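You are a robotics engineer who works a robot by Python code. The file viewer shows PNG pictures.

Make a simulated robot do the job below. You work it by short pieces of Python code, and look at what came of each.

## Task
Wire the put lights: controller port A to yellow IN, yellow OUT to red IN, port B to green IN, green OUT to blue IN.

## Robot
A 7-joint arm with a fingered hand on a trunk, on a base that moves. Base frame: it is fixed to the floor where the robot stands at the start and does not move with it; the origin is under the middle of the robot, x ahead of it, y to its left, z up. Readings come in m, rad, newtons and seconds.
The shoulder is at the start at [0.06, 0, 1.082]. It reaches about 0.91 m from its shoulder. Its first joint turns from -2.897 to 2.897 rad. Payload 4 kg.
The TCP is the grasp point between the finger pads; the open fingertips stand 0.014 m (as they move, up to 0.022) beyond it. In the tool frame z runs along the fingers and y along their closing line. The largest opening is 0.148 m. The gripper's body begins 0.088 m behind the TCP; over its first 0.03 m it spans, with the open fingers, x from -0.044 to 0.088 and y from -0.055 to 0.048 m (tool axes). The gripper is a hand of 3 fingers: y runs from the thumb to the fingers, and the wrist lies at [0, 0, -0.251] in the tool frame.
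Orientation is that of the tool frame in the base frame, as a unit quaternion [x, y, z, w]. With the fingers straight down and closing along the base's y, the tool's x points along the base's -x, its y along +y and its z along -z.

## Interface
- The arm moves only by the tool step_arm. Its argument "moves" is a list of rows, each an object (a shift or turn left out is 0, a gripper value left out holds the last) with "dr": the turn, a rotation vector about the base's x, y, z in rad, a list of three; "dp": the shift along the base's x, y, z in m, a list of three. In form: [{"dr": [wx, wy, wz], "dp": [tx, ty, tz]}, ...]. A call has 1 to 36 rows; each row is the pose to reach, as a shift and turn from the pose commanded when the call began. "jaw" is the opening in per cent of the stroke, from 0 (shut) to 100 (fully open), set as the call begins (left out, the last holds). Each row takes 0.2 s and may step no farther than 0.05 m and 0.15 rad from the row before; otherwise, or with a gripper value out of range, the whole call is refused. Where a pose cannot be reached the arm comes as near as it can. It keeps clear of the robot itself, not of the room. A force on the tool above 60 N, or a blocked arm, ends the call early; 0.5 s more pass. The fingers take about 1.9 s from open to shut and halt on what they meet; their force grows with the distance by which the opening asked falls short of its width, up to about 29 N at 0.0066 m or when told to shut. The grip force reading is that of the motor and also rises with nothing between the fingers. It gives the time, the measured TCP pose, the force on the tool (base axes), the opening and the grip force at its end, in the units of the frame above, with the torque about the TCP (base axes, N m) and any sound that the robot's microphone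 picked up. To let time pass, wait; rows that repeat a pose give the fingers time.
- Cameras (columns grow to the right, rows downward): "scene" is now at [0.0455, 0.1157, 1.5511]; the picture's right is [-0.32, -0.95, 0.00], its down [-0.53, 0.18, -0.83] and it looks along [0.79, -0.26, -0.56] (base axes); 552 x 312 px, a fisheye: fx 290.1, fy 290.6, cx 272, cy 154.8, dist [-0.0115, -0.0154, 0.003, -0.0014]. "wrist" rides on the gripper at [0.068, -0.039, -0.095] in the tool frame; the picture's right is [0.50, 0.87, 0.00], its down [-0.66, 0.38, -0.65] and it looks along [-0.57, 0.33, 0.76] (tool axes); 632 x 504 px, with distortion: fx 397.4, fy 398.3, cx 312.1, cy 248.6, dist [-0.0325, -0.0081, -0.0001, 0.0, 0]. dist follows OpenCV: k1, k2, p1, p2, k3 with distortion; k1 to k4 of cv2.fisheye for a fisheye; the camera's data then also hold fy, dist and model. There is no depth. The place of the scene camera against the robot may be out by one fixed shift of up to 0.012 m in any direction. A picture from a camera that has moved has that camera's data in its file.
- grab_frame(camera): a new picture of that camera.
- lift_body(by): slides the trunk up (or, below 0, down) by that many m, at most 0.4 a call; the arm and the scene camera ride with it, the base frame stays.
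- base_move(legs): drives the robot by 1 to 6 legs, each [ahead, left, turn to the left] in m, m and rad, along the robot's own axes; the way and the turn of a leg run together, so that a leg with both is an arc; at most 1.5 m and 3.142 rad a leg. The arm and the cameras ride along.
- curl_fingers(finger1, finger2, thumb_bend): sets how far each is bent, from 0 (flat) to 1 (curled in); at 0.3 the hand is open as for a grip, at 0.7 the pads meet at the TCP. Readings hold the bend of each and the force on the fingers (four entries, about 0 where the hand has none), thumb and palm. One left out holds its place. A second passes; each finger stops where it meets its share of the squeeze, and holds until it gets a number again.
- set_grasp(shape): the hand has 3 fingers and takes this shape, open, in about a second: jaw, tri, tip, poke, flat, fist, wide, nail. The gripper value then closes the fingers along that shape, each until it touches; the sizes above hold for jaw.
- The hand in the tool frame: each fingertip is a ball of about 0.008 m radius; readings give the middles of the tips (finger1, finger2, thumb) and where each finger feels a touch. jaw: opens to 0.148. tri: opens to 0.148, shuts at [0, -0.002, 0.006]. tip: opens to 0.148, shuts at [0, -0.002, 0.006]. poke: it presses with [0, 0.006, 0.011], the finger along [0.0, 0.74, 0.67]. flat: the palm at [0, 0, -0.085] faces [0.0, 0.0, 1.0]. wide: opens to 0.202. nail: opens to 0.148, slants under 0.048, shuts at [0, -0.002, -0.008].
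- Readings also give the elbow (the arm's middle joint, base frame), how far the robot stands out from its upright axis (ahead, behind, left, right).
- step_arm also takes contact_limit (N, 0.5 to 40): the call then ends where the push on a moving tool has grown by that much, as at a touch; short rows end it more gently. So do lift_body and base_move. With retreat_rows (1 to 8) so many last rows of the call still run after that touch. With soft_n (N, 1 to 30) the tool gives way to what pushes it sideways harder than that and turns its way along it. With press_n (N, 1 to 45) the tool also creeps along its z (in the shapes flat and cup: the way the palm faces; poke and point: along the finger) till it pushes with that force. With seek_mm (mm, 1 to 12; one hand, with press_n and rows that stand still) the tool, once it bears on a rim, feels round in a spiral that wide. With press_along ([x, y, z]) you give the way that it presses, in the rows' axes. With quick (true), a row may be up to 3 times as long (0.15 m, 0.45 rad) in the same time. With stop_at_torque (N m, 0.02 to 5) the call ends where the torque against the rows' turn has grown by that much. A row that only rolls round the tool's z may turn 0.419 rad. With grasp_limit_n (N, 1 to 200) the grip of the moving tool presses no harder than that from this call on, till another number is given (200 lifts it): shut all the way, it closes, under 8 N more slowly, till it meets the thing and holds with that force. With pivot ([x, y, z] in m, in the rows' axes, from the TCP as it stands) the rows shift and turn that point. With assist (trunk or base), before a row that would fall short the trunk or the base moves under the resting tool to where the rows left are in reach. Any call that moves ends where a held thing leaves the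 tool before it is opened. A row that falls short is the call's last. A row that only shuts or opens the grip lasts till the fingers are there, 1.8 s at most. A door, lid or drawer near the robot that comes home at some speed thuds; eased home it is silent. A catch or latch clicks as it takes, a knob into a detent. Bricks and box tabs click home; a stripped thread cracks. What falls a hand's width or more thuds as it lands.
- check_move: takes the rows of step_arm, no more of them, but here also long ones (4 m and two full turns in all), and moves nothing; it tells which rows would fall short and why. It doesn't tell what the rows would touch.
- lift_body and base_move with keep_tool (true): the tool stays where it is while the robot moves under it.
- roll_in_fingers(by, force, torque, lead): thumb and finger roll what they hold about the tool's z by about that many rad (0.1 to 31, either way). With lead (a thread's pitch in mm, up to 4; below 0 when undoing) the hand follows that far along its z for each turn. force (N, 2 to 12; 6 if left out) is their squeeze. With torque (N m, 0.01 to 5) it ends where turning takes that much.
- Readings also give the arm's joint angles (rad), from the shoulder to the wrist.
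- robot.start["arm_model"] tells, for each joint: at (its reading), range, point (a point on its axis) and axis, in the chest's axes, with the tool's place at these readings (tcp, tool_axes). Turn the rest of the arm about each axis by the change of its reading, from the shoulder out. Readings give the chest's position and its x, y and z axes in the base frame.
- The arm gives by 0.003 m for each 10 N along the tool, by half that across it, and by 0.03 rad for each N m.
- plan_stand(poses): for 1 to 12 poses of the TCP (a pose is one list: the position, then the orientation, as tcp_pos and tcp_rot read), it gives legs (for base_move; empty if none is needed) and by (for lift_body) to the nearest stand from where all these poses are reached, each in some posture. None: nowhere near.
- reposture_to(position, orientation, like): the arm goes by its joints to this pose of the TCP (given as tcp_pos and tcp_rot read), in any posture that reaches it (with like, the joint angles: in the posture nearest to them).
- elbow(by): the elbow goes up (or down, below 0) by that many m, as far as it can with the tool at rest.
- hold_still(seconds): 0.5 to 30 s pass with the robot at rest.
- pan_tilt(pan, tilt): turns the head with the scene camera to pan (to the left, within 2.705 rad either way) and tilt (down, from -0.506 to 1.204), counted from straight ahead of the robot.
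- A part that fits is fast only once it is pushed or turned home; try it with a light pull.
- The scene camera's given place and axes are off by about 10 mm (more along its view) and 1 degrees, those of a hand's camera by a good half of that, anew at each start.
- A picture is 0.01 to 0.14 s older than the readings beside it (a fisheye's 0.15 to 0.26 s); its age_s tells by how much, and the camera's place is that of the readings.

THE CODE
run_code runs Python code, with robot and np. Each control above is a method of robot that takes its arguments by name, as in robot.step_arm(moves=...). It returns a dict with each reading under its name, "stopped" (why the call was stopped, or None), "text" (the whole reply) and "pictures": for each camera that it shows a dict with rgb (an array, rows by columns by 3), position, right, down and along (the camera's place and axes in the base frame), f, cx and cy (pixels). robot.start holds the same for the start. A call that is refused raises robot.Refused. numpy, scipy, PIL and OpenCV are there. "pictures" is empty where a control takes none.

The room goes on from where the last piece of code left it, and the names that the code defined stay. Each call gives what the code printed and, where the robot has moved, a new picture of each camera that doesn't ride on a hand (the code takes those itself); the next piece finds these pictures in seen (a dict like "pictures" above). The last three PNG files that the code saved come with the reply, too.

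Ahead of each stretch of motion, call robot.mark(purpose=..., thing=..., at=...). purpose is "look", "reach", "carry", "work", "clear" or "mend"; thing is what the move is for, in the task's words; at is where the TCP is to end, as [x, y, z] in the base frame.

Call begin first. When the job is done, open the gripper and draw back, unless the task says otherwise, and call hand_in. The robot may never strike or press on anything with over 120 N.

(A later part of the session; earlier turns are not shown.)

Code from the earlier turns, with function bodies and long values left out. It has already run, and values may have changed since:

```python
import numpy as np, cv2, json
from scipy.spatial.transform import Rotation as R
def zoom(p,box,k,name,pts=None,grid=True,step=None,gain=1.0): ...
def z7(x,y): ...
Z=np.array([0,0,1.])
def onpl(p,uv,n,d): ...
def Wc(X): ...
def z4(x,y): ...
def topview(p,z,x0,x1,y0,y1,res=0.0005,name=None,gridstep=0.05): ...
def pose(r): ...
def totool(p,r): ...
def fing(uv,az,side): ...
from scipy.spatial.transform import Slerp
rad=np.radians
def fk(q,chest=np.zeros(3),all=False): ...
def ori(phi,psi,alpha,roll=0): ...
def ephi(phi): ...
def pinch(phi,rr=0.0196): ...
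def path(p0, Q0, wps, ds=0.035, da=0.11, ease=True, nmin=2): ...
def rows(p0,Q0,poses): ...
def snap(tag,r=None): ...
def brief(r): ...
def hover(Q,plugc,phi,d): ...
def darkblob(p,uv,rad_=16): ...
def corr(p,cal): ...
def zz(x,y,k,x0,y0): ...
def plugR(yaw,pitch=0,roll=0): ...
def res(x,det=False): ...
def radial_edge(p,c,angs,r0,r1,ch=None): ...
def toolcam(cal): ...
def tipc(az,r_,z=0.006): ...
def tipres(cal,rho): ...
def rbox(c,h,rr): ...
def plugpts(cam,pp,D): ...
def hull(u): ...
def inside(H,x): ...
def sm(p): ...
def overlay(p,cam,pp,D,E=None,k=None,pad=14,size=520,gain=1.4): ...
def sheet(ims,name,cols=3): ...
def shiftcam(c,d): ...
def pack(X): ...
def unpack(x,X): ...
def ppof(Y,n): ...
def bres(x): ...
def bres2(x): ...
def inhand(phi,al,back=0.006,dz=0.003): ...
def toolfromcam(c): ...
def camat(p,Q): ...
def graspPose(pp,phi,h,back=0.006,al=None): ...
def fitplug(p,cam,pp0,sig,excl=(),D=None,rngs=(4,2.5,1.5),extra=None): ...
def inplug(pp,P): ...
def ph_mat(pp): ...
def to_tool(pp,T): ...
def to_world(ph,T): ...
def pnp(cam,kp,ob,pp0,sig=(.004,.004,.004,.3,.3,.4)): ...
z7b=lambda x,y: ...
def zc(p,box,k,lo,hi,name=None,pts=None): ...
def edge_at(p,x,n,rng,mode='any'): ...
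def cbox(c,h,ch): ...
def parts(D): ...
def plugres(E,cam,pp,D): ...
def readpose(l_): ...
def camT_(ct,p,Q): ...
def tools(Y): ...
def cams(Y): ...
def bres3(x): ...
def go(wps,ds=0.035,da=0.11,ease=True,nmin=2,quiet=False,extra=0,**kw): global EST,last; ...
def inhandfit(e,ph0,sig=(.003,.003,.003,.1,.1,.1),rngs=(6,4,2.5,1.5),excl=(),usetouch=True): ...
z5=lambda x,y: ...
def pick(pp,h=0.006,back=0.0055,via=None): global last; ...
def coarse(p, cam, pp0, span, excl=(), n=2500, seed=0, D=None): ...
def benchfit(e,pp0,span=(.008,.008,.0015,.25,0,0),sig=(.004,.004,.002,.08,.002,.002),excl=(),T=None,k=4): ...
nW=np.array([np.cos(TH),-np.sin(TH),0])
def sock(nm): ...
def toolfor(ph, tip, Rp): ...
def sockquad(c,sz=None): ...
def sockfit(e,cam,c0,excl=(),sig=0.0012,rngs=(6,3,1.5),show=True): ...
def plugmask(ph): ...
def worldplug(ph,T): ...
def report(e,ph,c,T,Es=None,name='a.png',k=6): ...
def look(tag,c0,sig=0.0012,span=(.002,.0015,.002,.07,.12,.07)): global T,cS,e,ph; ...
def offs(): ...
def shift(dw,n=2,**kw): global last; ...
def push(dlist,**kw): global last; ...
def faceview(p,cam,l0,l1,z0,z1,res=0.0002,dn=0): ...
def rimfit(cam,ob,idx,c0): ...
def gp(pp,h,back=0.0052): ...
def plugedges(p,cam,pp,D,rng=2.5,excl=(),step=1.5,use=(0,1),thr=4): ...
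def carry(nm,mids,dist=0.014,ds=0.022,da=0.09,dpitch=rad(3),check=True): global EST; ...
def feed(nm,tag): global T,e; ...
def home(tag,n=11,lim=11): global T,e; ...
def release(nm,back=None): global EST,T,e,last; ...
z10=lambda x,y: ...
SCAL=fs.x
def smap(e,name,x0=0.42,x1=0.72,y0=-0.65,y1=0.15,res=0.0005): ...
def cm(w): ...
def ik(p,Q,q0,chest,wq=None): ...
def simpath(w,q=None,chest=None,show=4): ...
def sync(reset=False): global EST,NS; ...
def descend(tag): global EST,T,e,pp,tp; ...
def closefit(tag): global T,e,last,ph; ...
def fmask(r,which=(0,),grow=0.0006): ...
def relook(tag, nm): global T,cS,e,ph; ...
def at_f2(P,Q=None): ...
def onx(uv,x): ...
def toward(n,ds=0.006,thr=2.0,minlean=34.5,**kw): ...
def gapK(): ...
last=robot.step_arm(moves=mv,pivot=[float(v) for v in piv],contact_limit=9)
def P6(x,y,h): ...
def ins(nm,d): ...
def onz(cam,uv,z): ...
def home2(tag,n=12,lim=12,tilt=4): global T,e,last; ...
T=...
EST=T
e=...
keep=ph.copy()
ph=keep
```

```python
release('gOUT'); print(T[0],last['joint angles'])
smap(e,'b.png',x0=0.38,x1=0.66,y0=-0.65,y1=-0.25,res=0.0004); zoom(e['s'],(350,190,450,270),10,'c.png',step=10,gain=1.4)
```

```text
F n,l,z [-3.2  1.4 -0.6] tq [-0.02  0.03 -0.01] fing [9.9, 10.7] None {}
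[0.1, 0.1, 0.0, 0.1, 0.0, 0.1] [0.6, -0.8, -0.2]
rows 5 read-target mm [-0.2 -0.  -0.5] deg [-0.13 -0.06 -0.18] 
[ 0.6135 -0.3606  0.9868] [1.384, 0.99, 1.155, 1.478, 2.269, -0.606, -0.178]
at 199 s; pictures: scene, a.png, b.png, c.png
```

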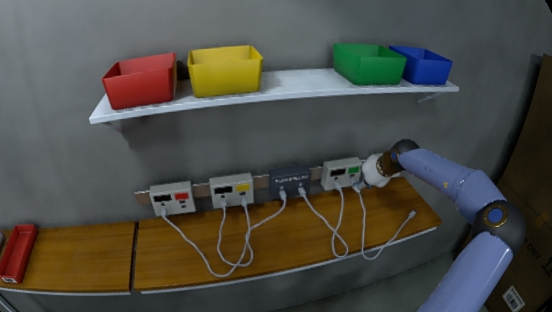

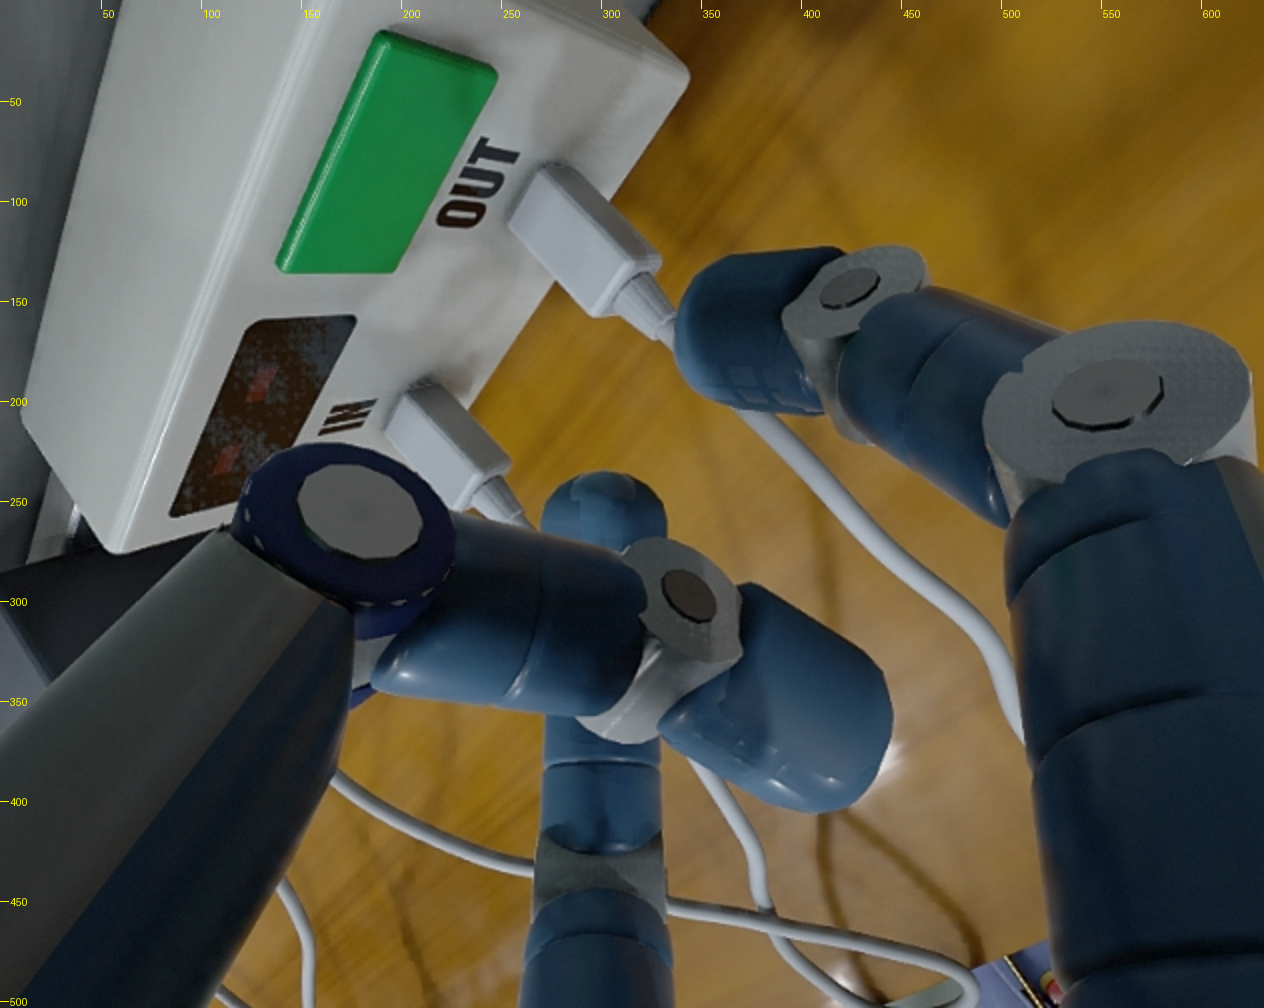

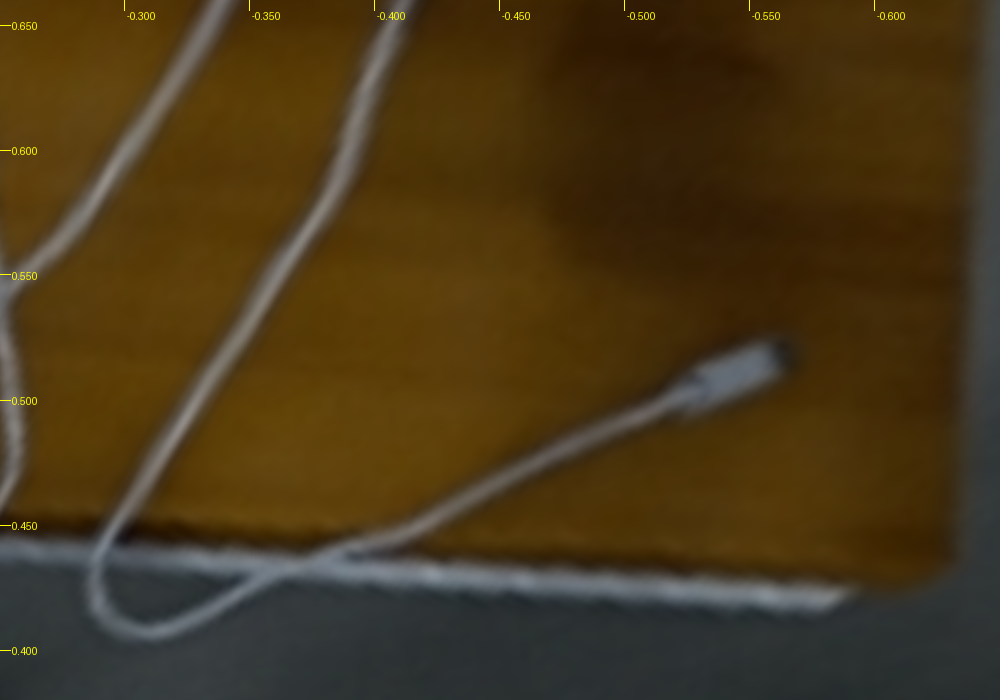

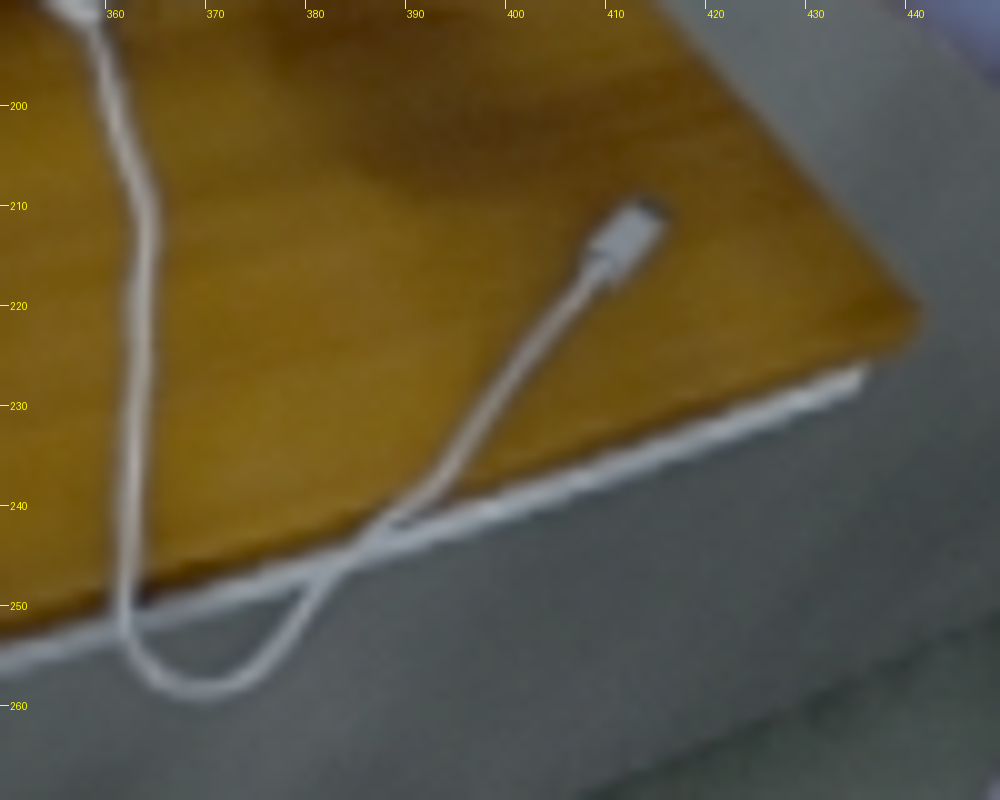

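```python
pp=P6(0.509,-0.545,-66); pc,Qc=gp(pp,0.03)
Qh=Slerp([0,1],R.concatenate([EST[1],Qc])); NS=1
w=[((0.578,-0.41,0.988),Qh(0.25)),((0.525,-0.50,0.955),Qh(0.76)),(pc+[0.001,0.004,0.018],Qh(0.98)),(pc,Qc)]
t=robot.check_move(moves=rows(*EST,path(*EST,w+[gp(pp,0.003)],ds=0.03,da=0.12)))['text'].split('\n')[0]; print(t)
if 'every row' in t:
    robot.mark(purpose='reach',thing='loose plug of the green OUT cable',at=[float(v) for v in gp(pp,0.003)[0]])
    go(w,ds=0.028,da=0.12)
    e=snap('hov8'); T=readpose(e); sync(reset=True)
    zoom(e['w'],(0,0,632,504),2,'a.png',step=50,gain=1.3)
    pp,im=benchfit(e,pp,span=(.008,.008,.0015,.25,0,0)); im.save('b.png')
```

```text
every row is in reach
stopped None
clock 201.9
tcp_pos [0.5063, -0.5395, 0.9009]
tcp_rot [-0.195, 0.91, -0.356, 0.08]
wrist_force [0.2, 0.4, 0.5]
wrist_torque [0.02, 0.0, 0.01]
finger_gap 0.0366
finger_force 0.1
bend [0.63, 0.63, 1.0]
finger forces [0.1, 0.0, 0.0, 0.0, 0.0, 0.1]
fingertips [[0.0182, 0.0104, 0.006], [-0.0177, 0.011, 0.0059], [0.0007, 0.0282, -0.0393]]
joint angles [0.782, 0.841, -0.023, 1.478, 2.021, -0.241, 1.388]
elbow [0.2541, -0.1897, 1.2744]
chest position [0.0, -0.0, 1.0822]
* joints allow a turn about the tool's z of [2.269, -4.538]
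rows 13 read-target mm [-0.2 -0.   0.5] deg [ 0.33 -0.28  0.34] 
actual-commanded mm [0. 0. 0.]
coarse score 2.6
fit n 96 rms 0.34 d mm [-0.11  0.16 -0.14] deg [-0.2 -0.   0. ] sd [0.45 0.14 0.63 0.24 0.11 0.11]
plug [ 0.5076 -0.5405  0.8674] [-69.8  -0.    0. ]
at 202 s; pictures: scene, a.png, b.png
```

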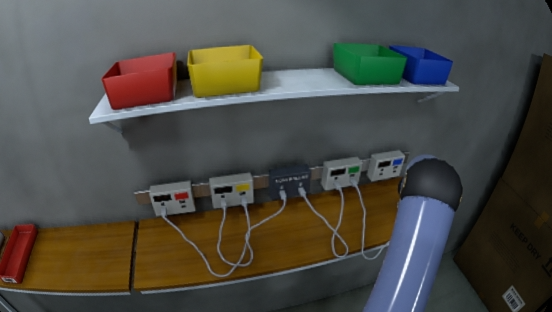

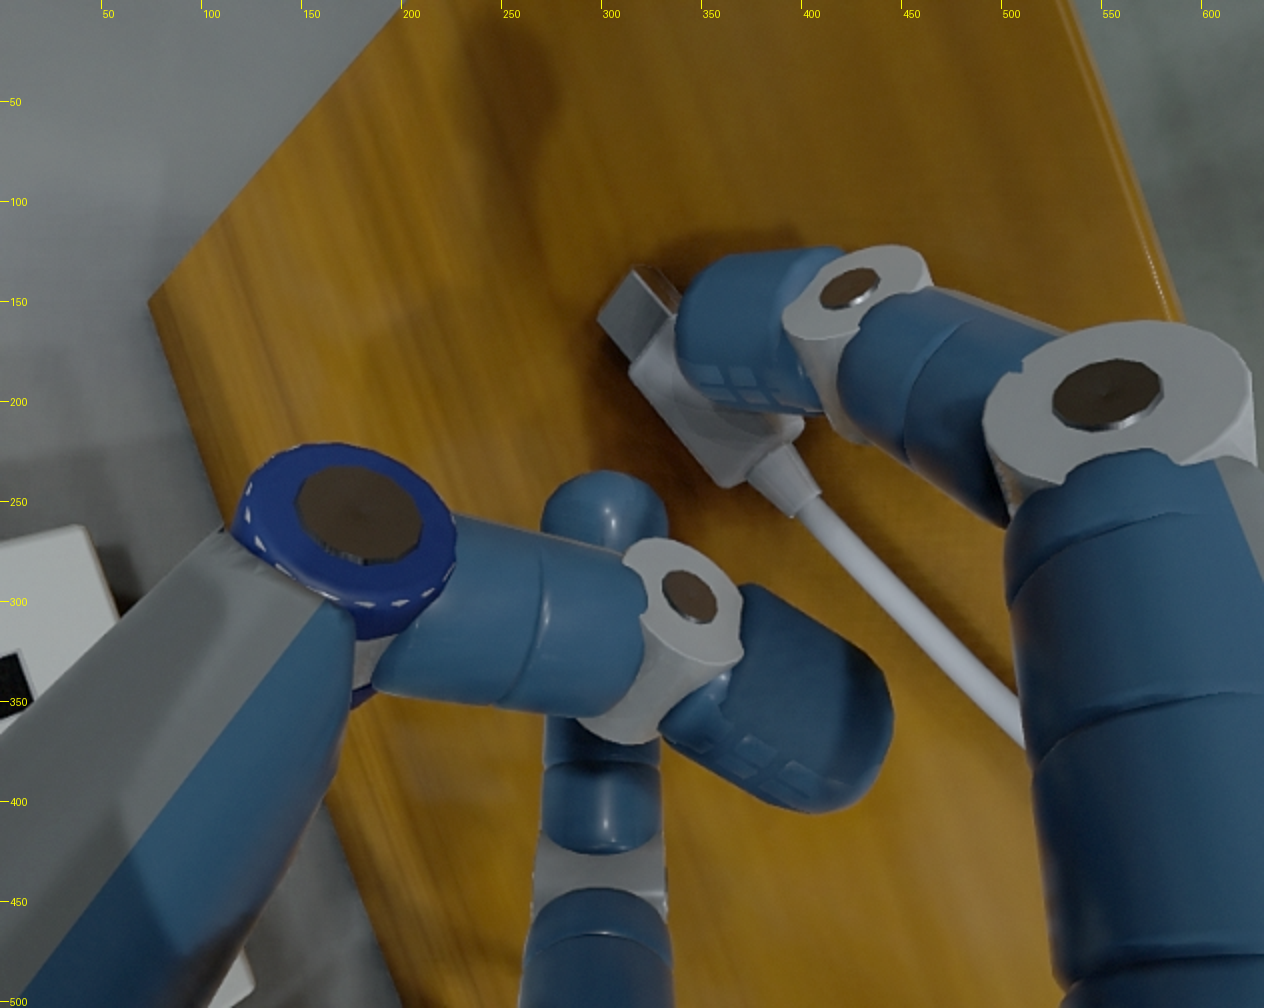

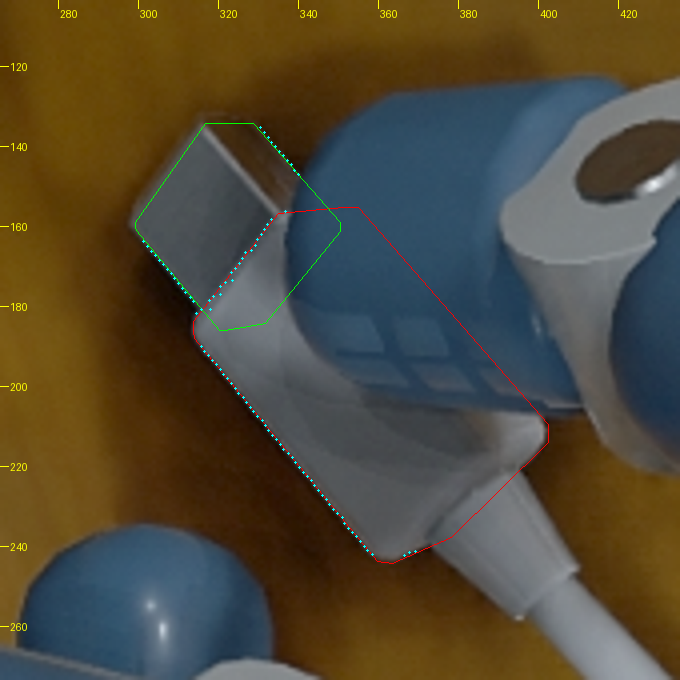

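```python
robot.mark(purpose='reach',thing='loose plug of the green OUT cable',at=[float(v) for v in gp(pp,0.003)[0]])
ok=descend('down8'); print(ok,last['joint angles'],last['wrist_torque'])
if ok: closefit('grip8')
```

```text
rows 10 read-target mm [-2.  -1.7  8. ] deg [-0.22  0.29  0.09] stopped in row 10: the force on the tool changed by as much as was ask
[0.7, -2.9, 7.6] [3.6, 3.7, 0.0, 0.0, 0.1, 0.0]
coarse score 3.57
fit n 144 rms 0.31 d mm [ 0.68 -0.08 -0.74] deg [ 0.4 -0.   0. ] sd [0.19 0.08 0.23 0.2  0.11 0.11]
plug [ 0.5079 -0.5409  0.8669] [-69.  -0.   0.]
tips [[-9.4, -18.4, 3.5], [-7.7, 15.6, 2.7], [-51.7, -1.3, 24.2]]
False [0.695, 0.887, -0.119, 1.468, 1.998, -0.255, 1.527] [-0.03, -0.02, 0.01]
at 204 s; pictures: scene, b.png
```

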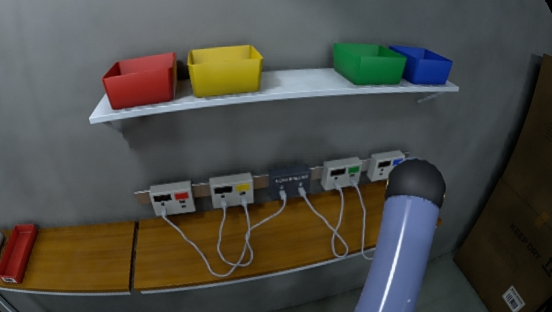

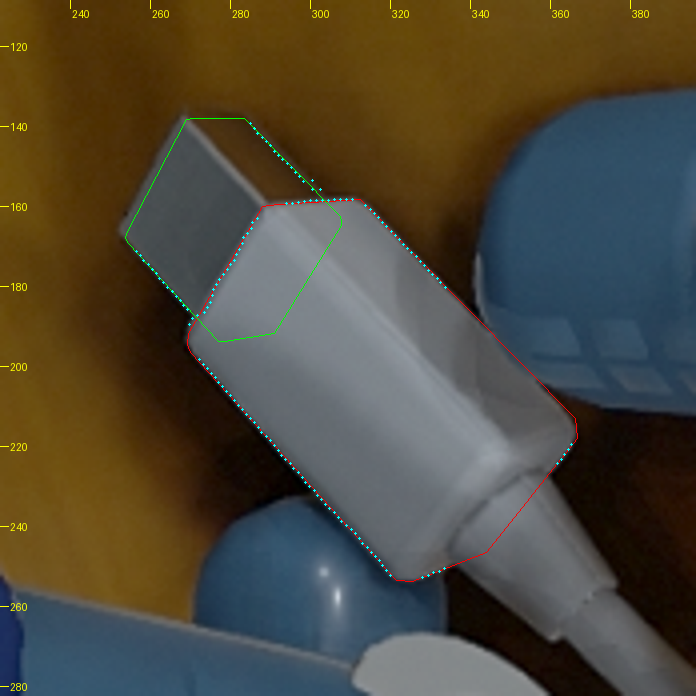

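```python
closefit('grip8')
```

```text
[-0.1, 0.0, -0.7] [5.3, 5.2, 0.1, 0.1, 0.0, 0.0]
[-0.3, 0.0, -1.0] [11.8, 11.8, 0.0, 0.0, 0.1, 0.1]
coarse score 2.76
fit n 124 rms 0.31 d mm [-0.04  0.34  0.2 ] deg [-0.5  1.4  2.4] sd [0.21 0.23 0.31 0.73 1.07 1.12]
in hand mm [11.3 -0.7 -6.1] yaw pitch roll [-2.1 -5.4  3.6]
touch in plug [[-9.3, -7.2, 4.2], [-7.6, 8.0, 3.2]]
tips in plug [[-8.4, -11.9, 4.0], [-8.6, 12.6, 3.4], [-56.3, -0.3, 20.4]]
at 207 s; pictures: scene, a.png
```

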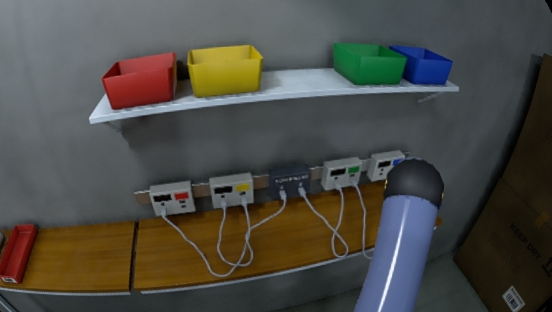

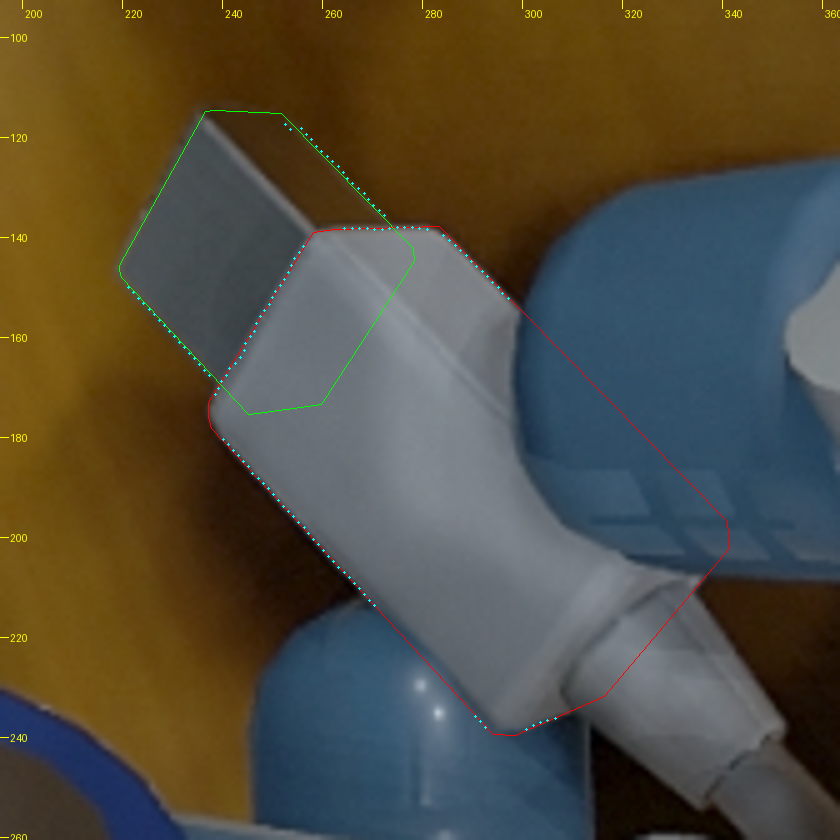

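```python
sc=corr(e['s'],SCAL); bx=[onz(sc,uv,0.0) for uv in [(454,257),(480,300)]]; print('carton foot',np.round(bx,2),'elbow',last['elbow'])
if max(b[1] for b in bx)<-0.75:
    EST=T;NS=1; p0=T[0].copy()
    ok=carry('bIN',lambda pt:[(p0+[0.003,0.001,0.028],0.03),((0.545,-0.515,0.94),0.45),(pt-nW*0.018+[0,-0.004,0.0],0.97)],ds=0.024,da=0.1,dpitch=rad(2))
    if ok:
        print(last['stopped'])
        e=snap('c8'); zoom(e['w'],(0,0,632,504),2,'c.png',step=50,gain=1.3)
        look('l8',sock('bIN'),span=(.003,.002,.003,.12,.2,.12)); sync()
```

```text
carton foot [[ 0.59 -1.44  0.  ]
 [ 0.19 -1.38  0.  ]] elbow [0.2803, -0.1826, 1.2667]
every row is in reach
rows 17 read-target mm [-1.9 -0.   0.1] deg [ 0.03  0.08 -0.01] 
[0.2, -0.4, 0.0] [11.8, 11.7, 0.1, 0.0, 0.1, 0.0] [1.272, 1.241, 1.154, 0.941, 2.328, -0.871, -0.525]
None
coarse score 2.92
fit n 126 rms 0.26 d mm [-0.83 -0.91  1.16] deg [2.2 3.1 3.7] sd [0.19 0.19 0.28 0.7  1.07 1.11]
in hand mm [11.3 -0.8 -6. ] yaw pitch roll [-2.9 -7.1  5.8]
touch in plug [[-8.5, -7.7, 4.4], [-9.0, 7.6, 3.4]]
tips in plug [[-9.1, -11.9, 3.8], [-8.6, 12.8, 3.1], [-55.7, -0.1, 21.9]]
socket n [15 34 15 35] rms 0.12 shift n,l,z mm [-0.28 -0.36 -0.68] size [12.93  9.03]
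tip-socket n,l,z mm [-14.63  -0.47   2.77] yaw pitch roll [-0.9  0.3  2. ]
actual-commanded mm [-0.4  0.2  0.2]
at 210 s; pictures: scene, c.png, b.png, a.png
```

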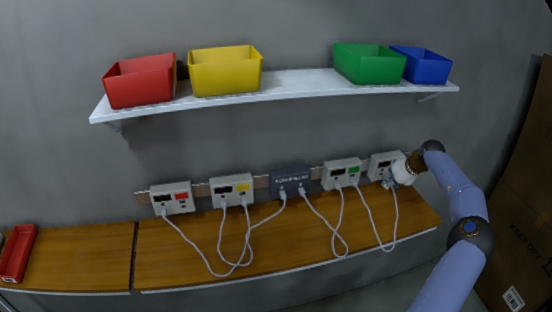

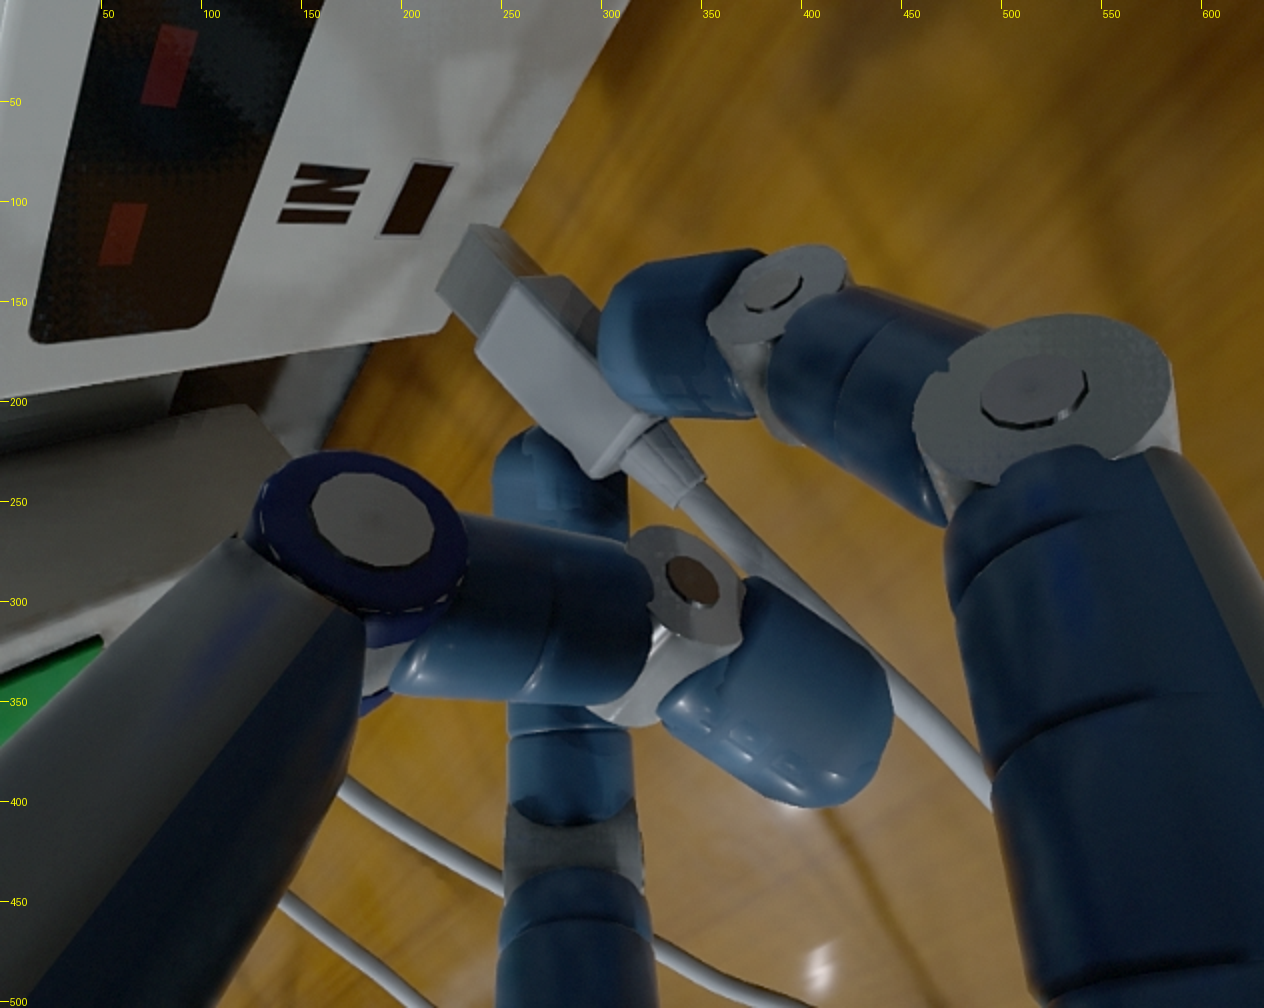

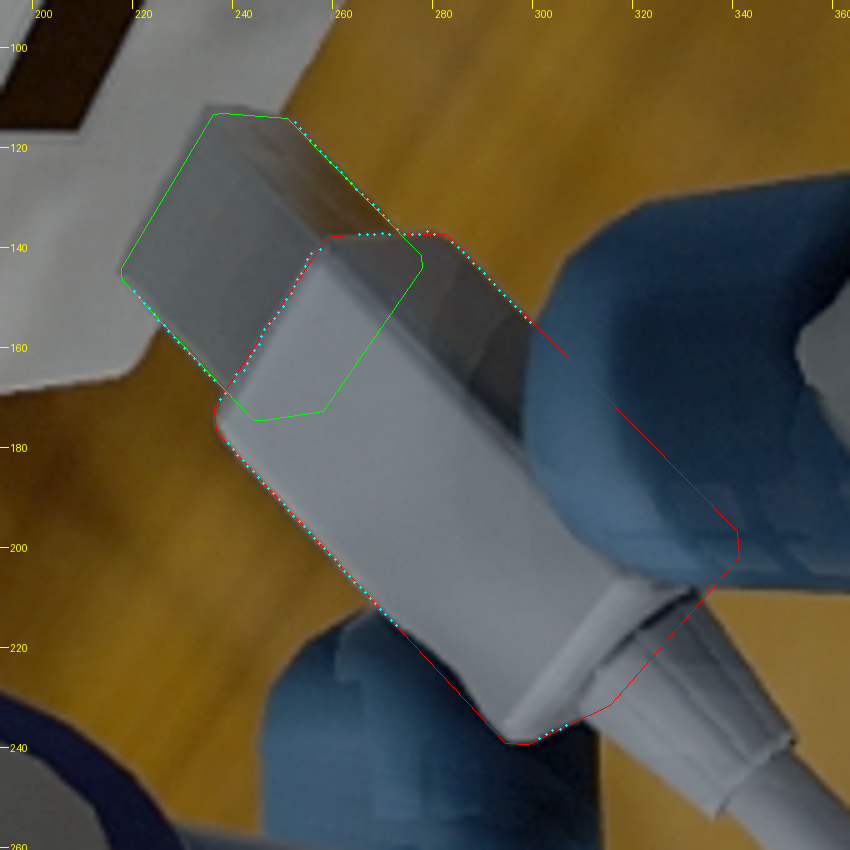

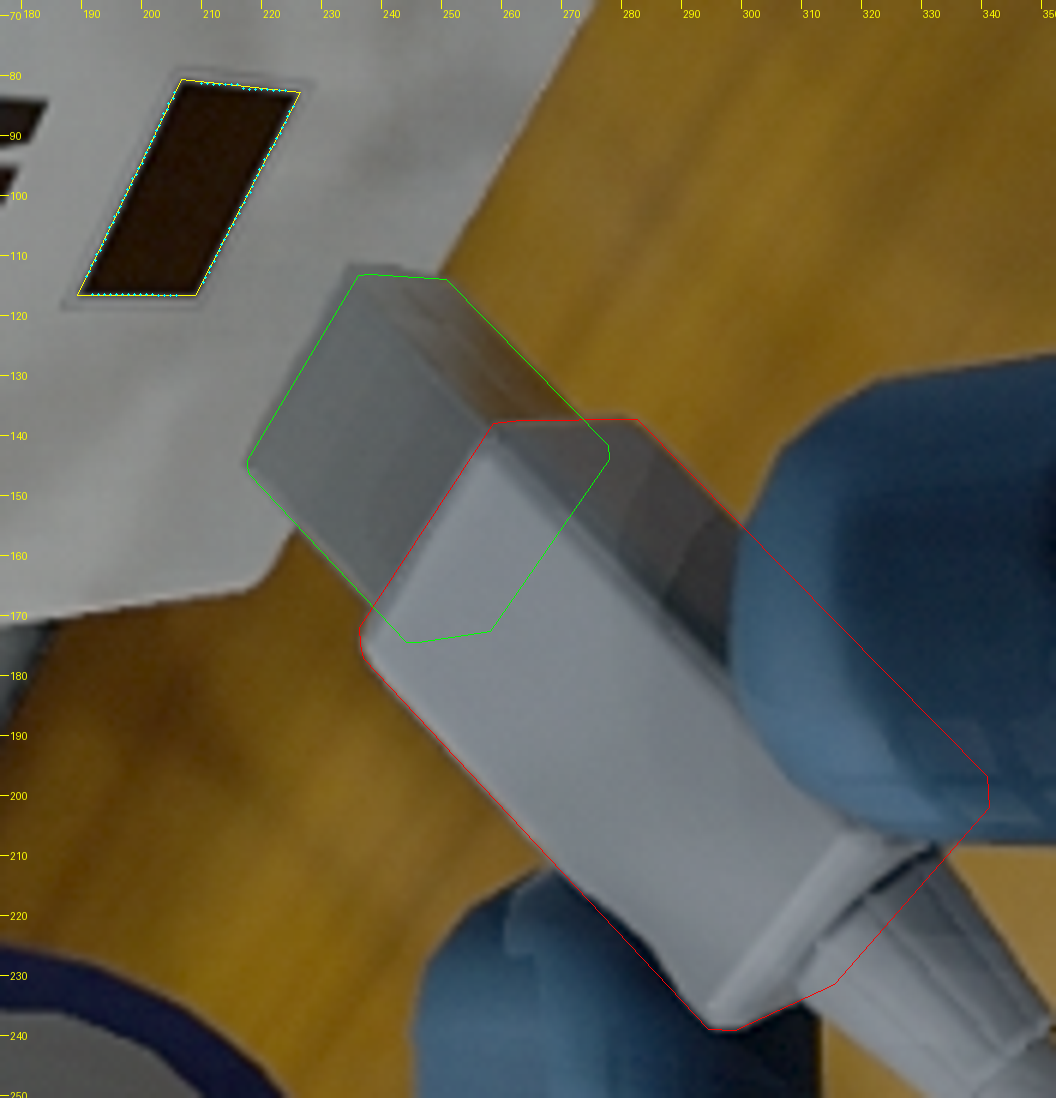

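```python
toward(-0.005,thr=2.6); relook('m8','bIN'); gapK()
```

```text
lean 35.94238264287181 resid 0.0 turn 2.225459702122846
rows 2 read-target mm [-0.4  0.3  0.5] deg [-0.08  0.08 -0.21] 
fit n 121 rms 0.46 d mm [-0.02  0.09 -0.13] deg [-0.1  0.3  0.2] sd [0.12 0.11 0.16 0.28 0.47 0.47]
in hand mm [11.2 -0.7 -6.1] yaw pitch roll [-3.  -6.8  5.9]
touch in plug [[-8.7, -7.2, 4.9], [-8.7, 7.5, 3.9]]
tips in plug [[-9.0, -12.0, 4.0], [-8.6, 12.7, 3.1], [-55.8, -0.3, 21.8]]
socket n [15  8 15 36] rms 0.17 shift n,l,z mm [0.85 0.18 0.81] size [13.05  8.98]
tip-socket n,l,z mm [-5.78 -1.12  1.22] yaw pitch roll [-1.2  0.5  2.2]
knuckle centre gap mm 44.0
at 211 s; pictures: scene, b.png, a.png
```

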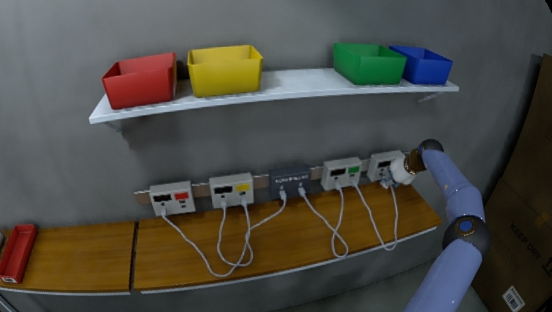

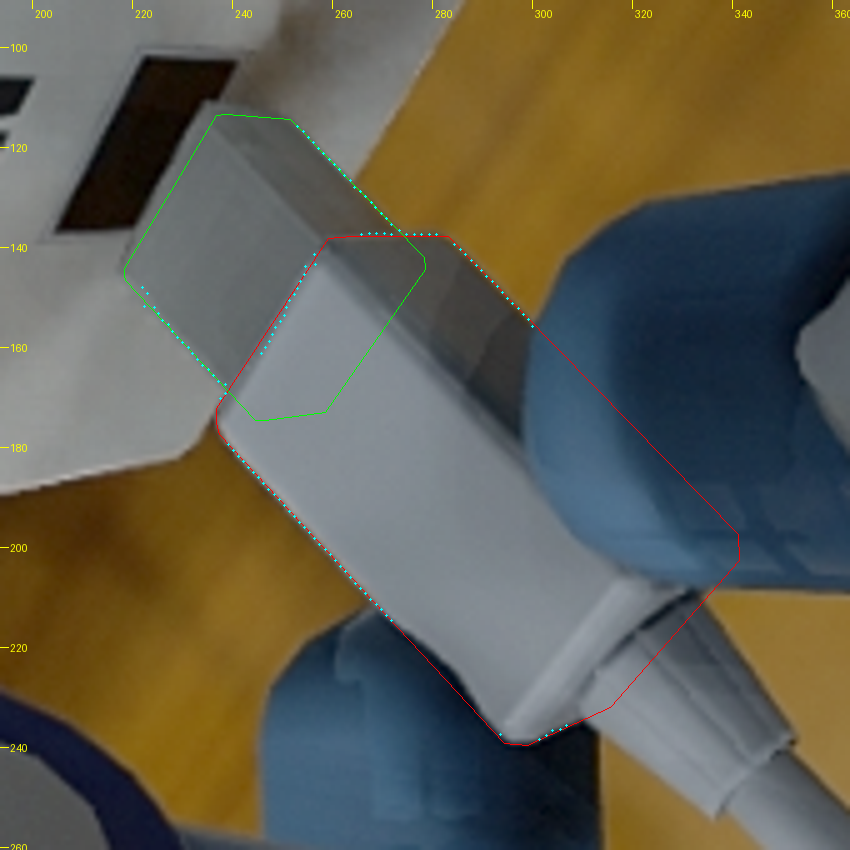

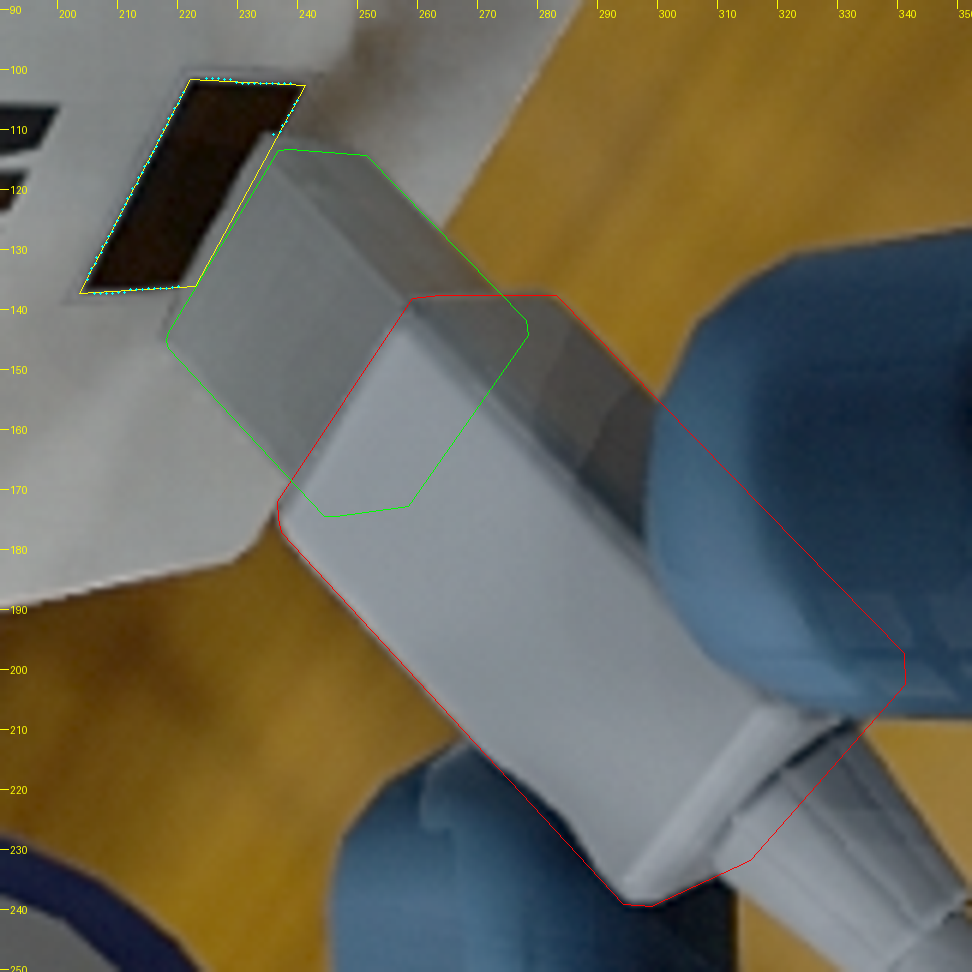

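```python
feed('bIN','f8'); gapK()
```

```text
correct [5.7841 0.4193 0.3763]
F n,l,z [-3.1  1.1 -0.2] tq [0.05 0.01 0.01] fing [11.6, 12.5] None {}
advance [7.3831 0.388  1.2016] gap was 3.7841354588363165 offset [ 1.597  -0.7923  2.4273]
knuckle centre gap mm 36.6
at 213 s; pictures: scene, a.png
```

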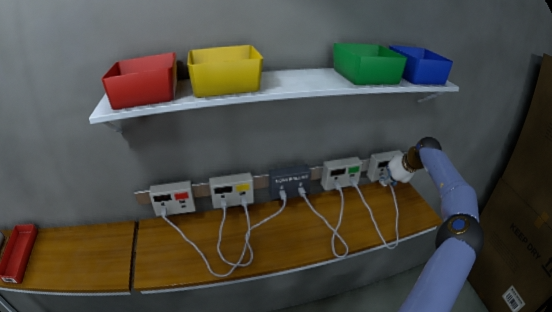

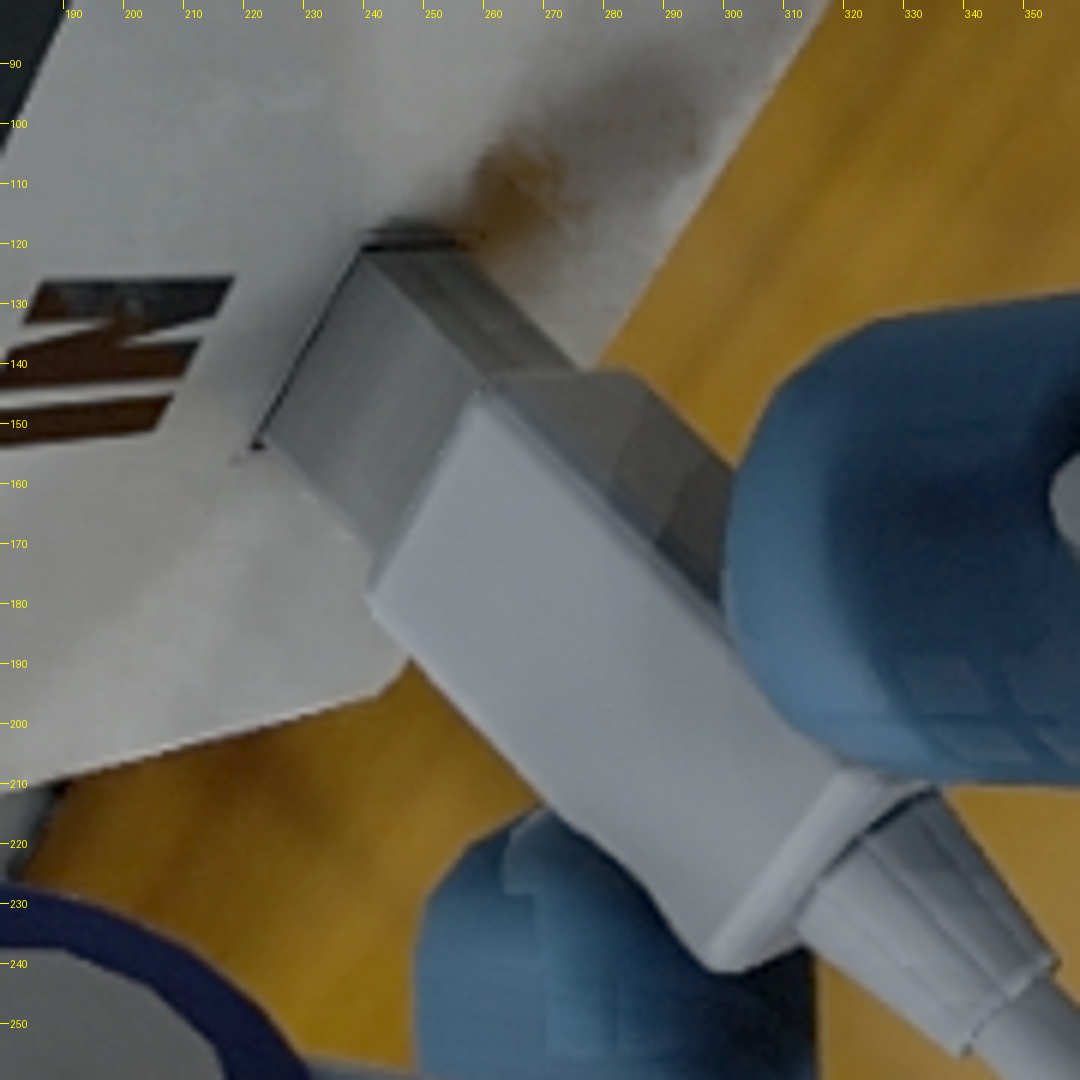

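```python
home2('h8',n=12,lim=18,tilt=2)
```

```text
[-17.    2.7   2. ] [12.3, 14.5, 0.0, 0.0, 0.1, 0.0] None snap
knuckle centre gap mm 23.4
at 216 s; pictures: scene, a.png
```

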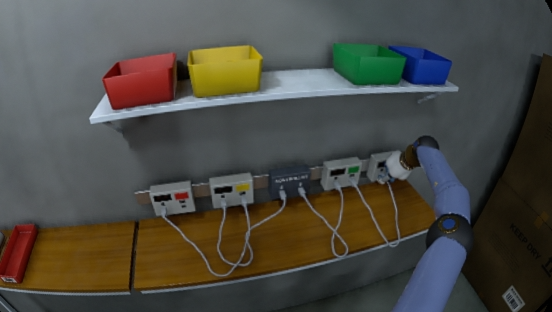

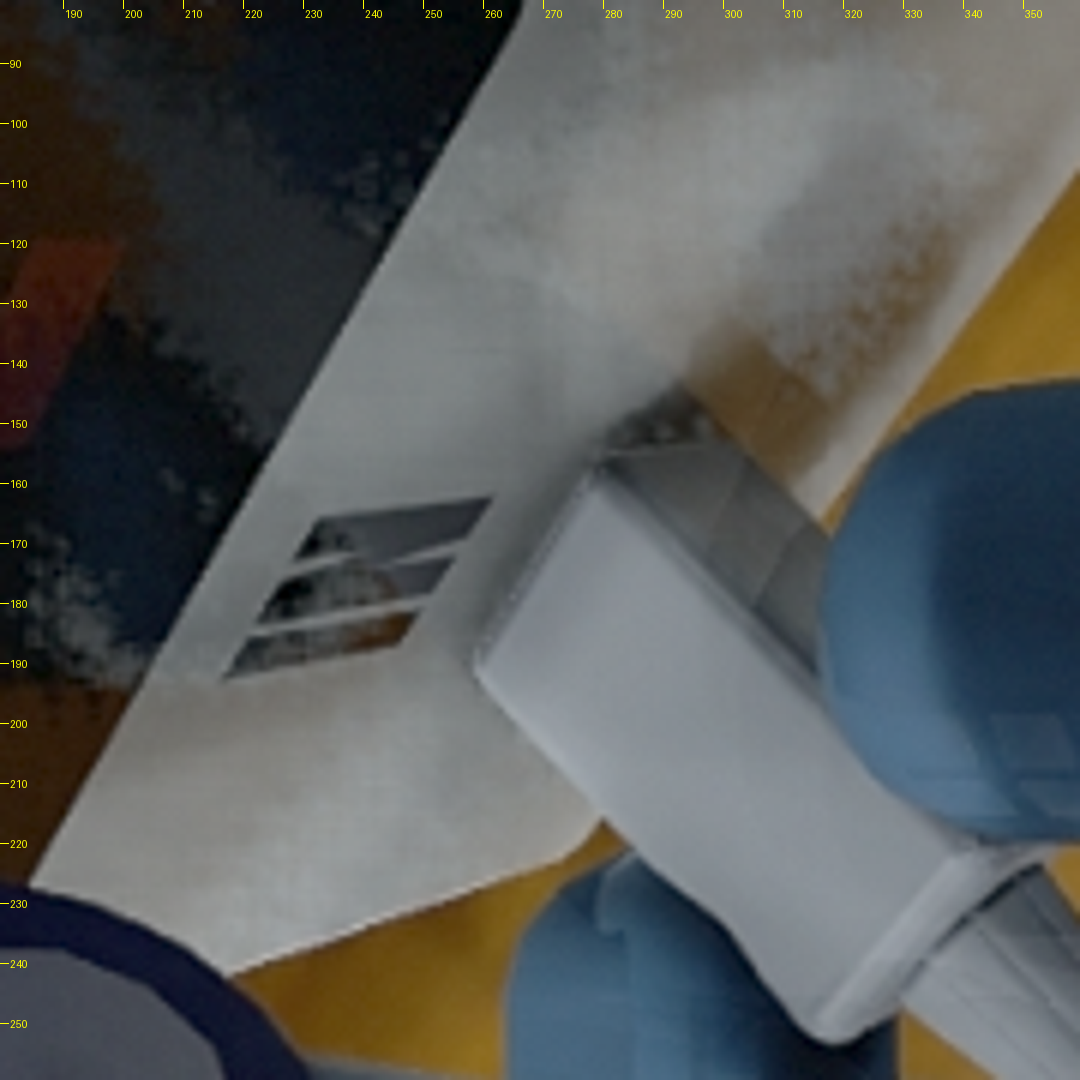

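```python
release('bIN'); print(T[0],last['joint angles'])
```

```text
F n,l,z [-3.8  0.6 -0.2] tq [-0.01  0.03 -0.01] fing [10.9, 11.0] None {}
[0.0, 0.0, 0.1, 0.0, 0.0, 0.1] [-0.1, -0.3, 0.0]
rows 5 read-target mm [-1.3 -1.   0.6] deg [-0.12  0.07 -0.02] 
[ 0.6061 -0.4798  0.9881] [1.316, 1.196, 1.203, 0.97, 2.344, -0.888, -0.529]
at 219 s; pictures: scene, a.png
```

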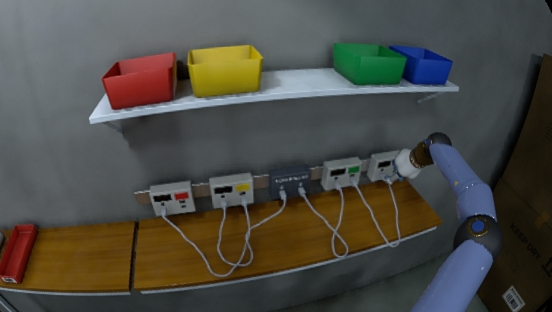

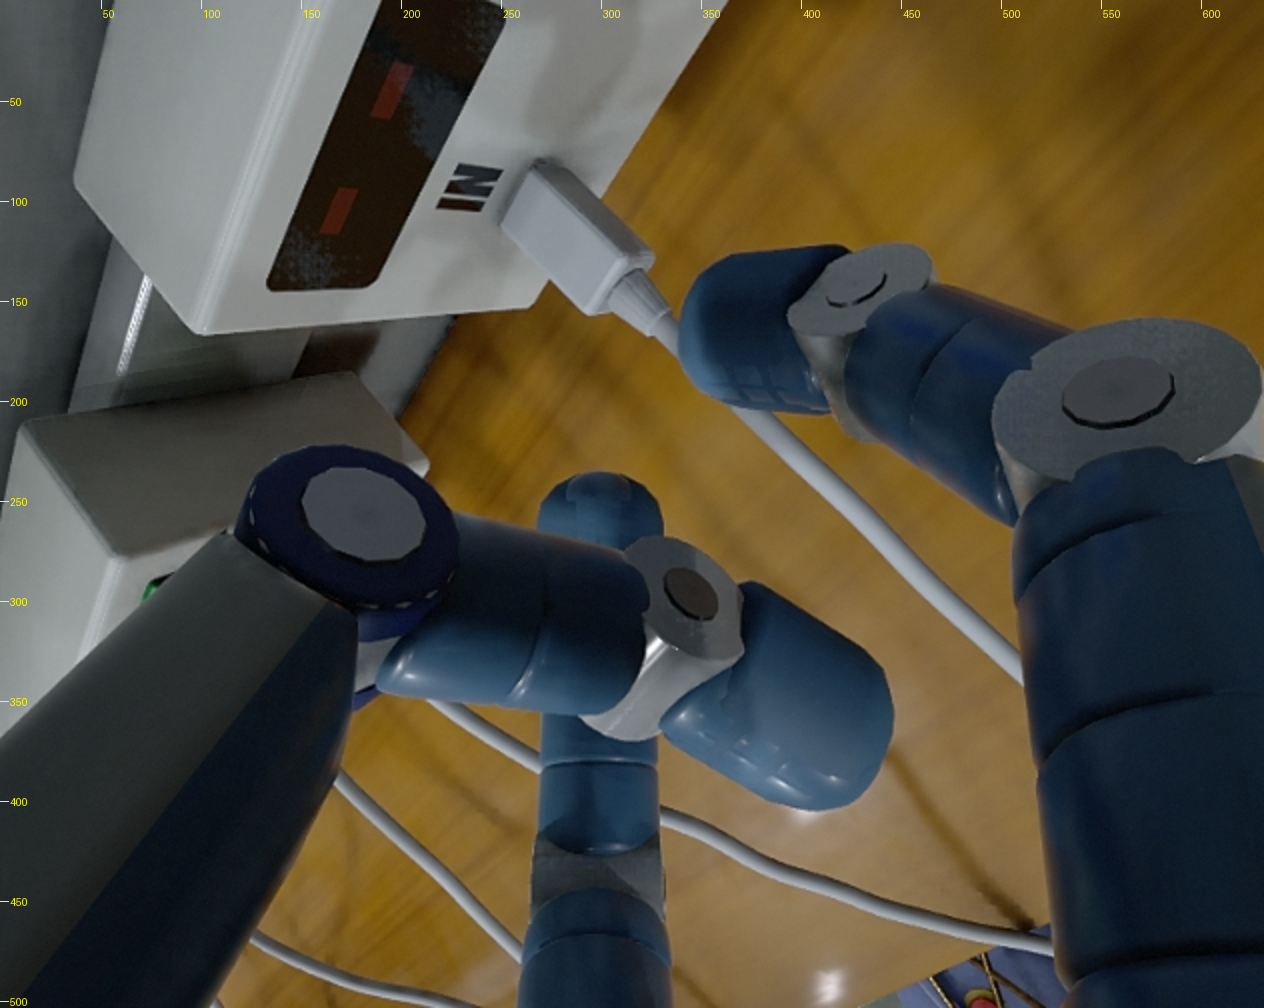

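```python
NS=1; w=[(EST[0]-nW*0.06+Z*0.035,EST[1]),(EST[0]-nW*0.15+Z*0.07,EST[1])]
t=robot.check_move(moves=rows(*EST,path(*EST,w,ds=0.025)))['text'].split('\n')[0]; print(t)
if 'every row' in t:
    robot.mark(purpose='clear',thing='wired put lights',at=[float(v) for v in w[-1][0]])
    go(w,ds=0.022,jaw=100)
    e=snap('end'); T=readpose(e)
    zoom(e['s'],(130,140,450,290),4,'a.png',step=20,gain=1.4); zoom(e['w'],(0,0,632,504),2,'b.png',step=50,gain=1.3)
```

```text
every row is in reach
stopped None
clock 221.2
tcp_pos [0.4557, -0.4703, 1.0578]
tcp_rot [-0.668, 0.671, -0.249, 0.204]
wrist_force [0.1, 0.3, 0.0]
wrist_torque [-0.03, 0.02, 0.01]
finger_gap 0.1475
finger_force 0.0
bend [0.3, 0.3, 0.3]
finger forces [0.0, 0.0, 0.0, 0.0, 0.0, 0.1]
fingertips [[0.0702, 0.042, 0.0063], [-0.0717, 0.0408, 0.006], [0.0004, -0.0818, 0.0053]]
joint angles [1.815, 0.976, 1.375, 1.44, 2.471, -0.88, -0.571]
elbow [0.0258, -0.2833, 1.2629]
chest position [0.0, 0.0001, 1.0797]
* joints allow a turn about the tool's z of [3.665, -2.618]
rows 10 read-target mm [-0.7  0.2 -0.3] deg [ 0.09 -0.03  0.07]
at 221 s; pictures: scene, a.png, b.png
```

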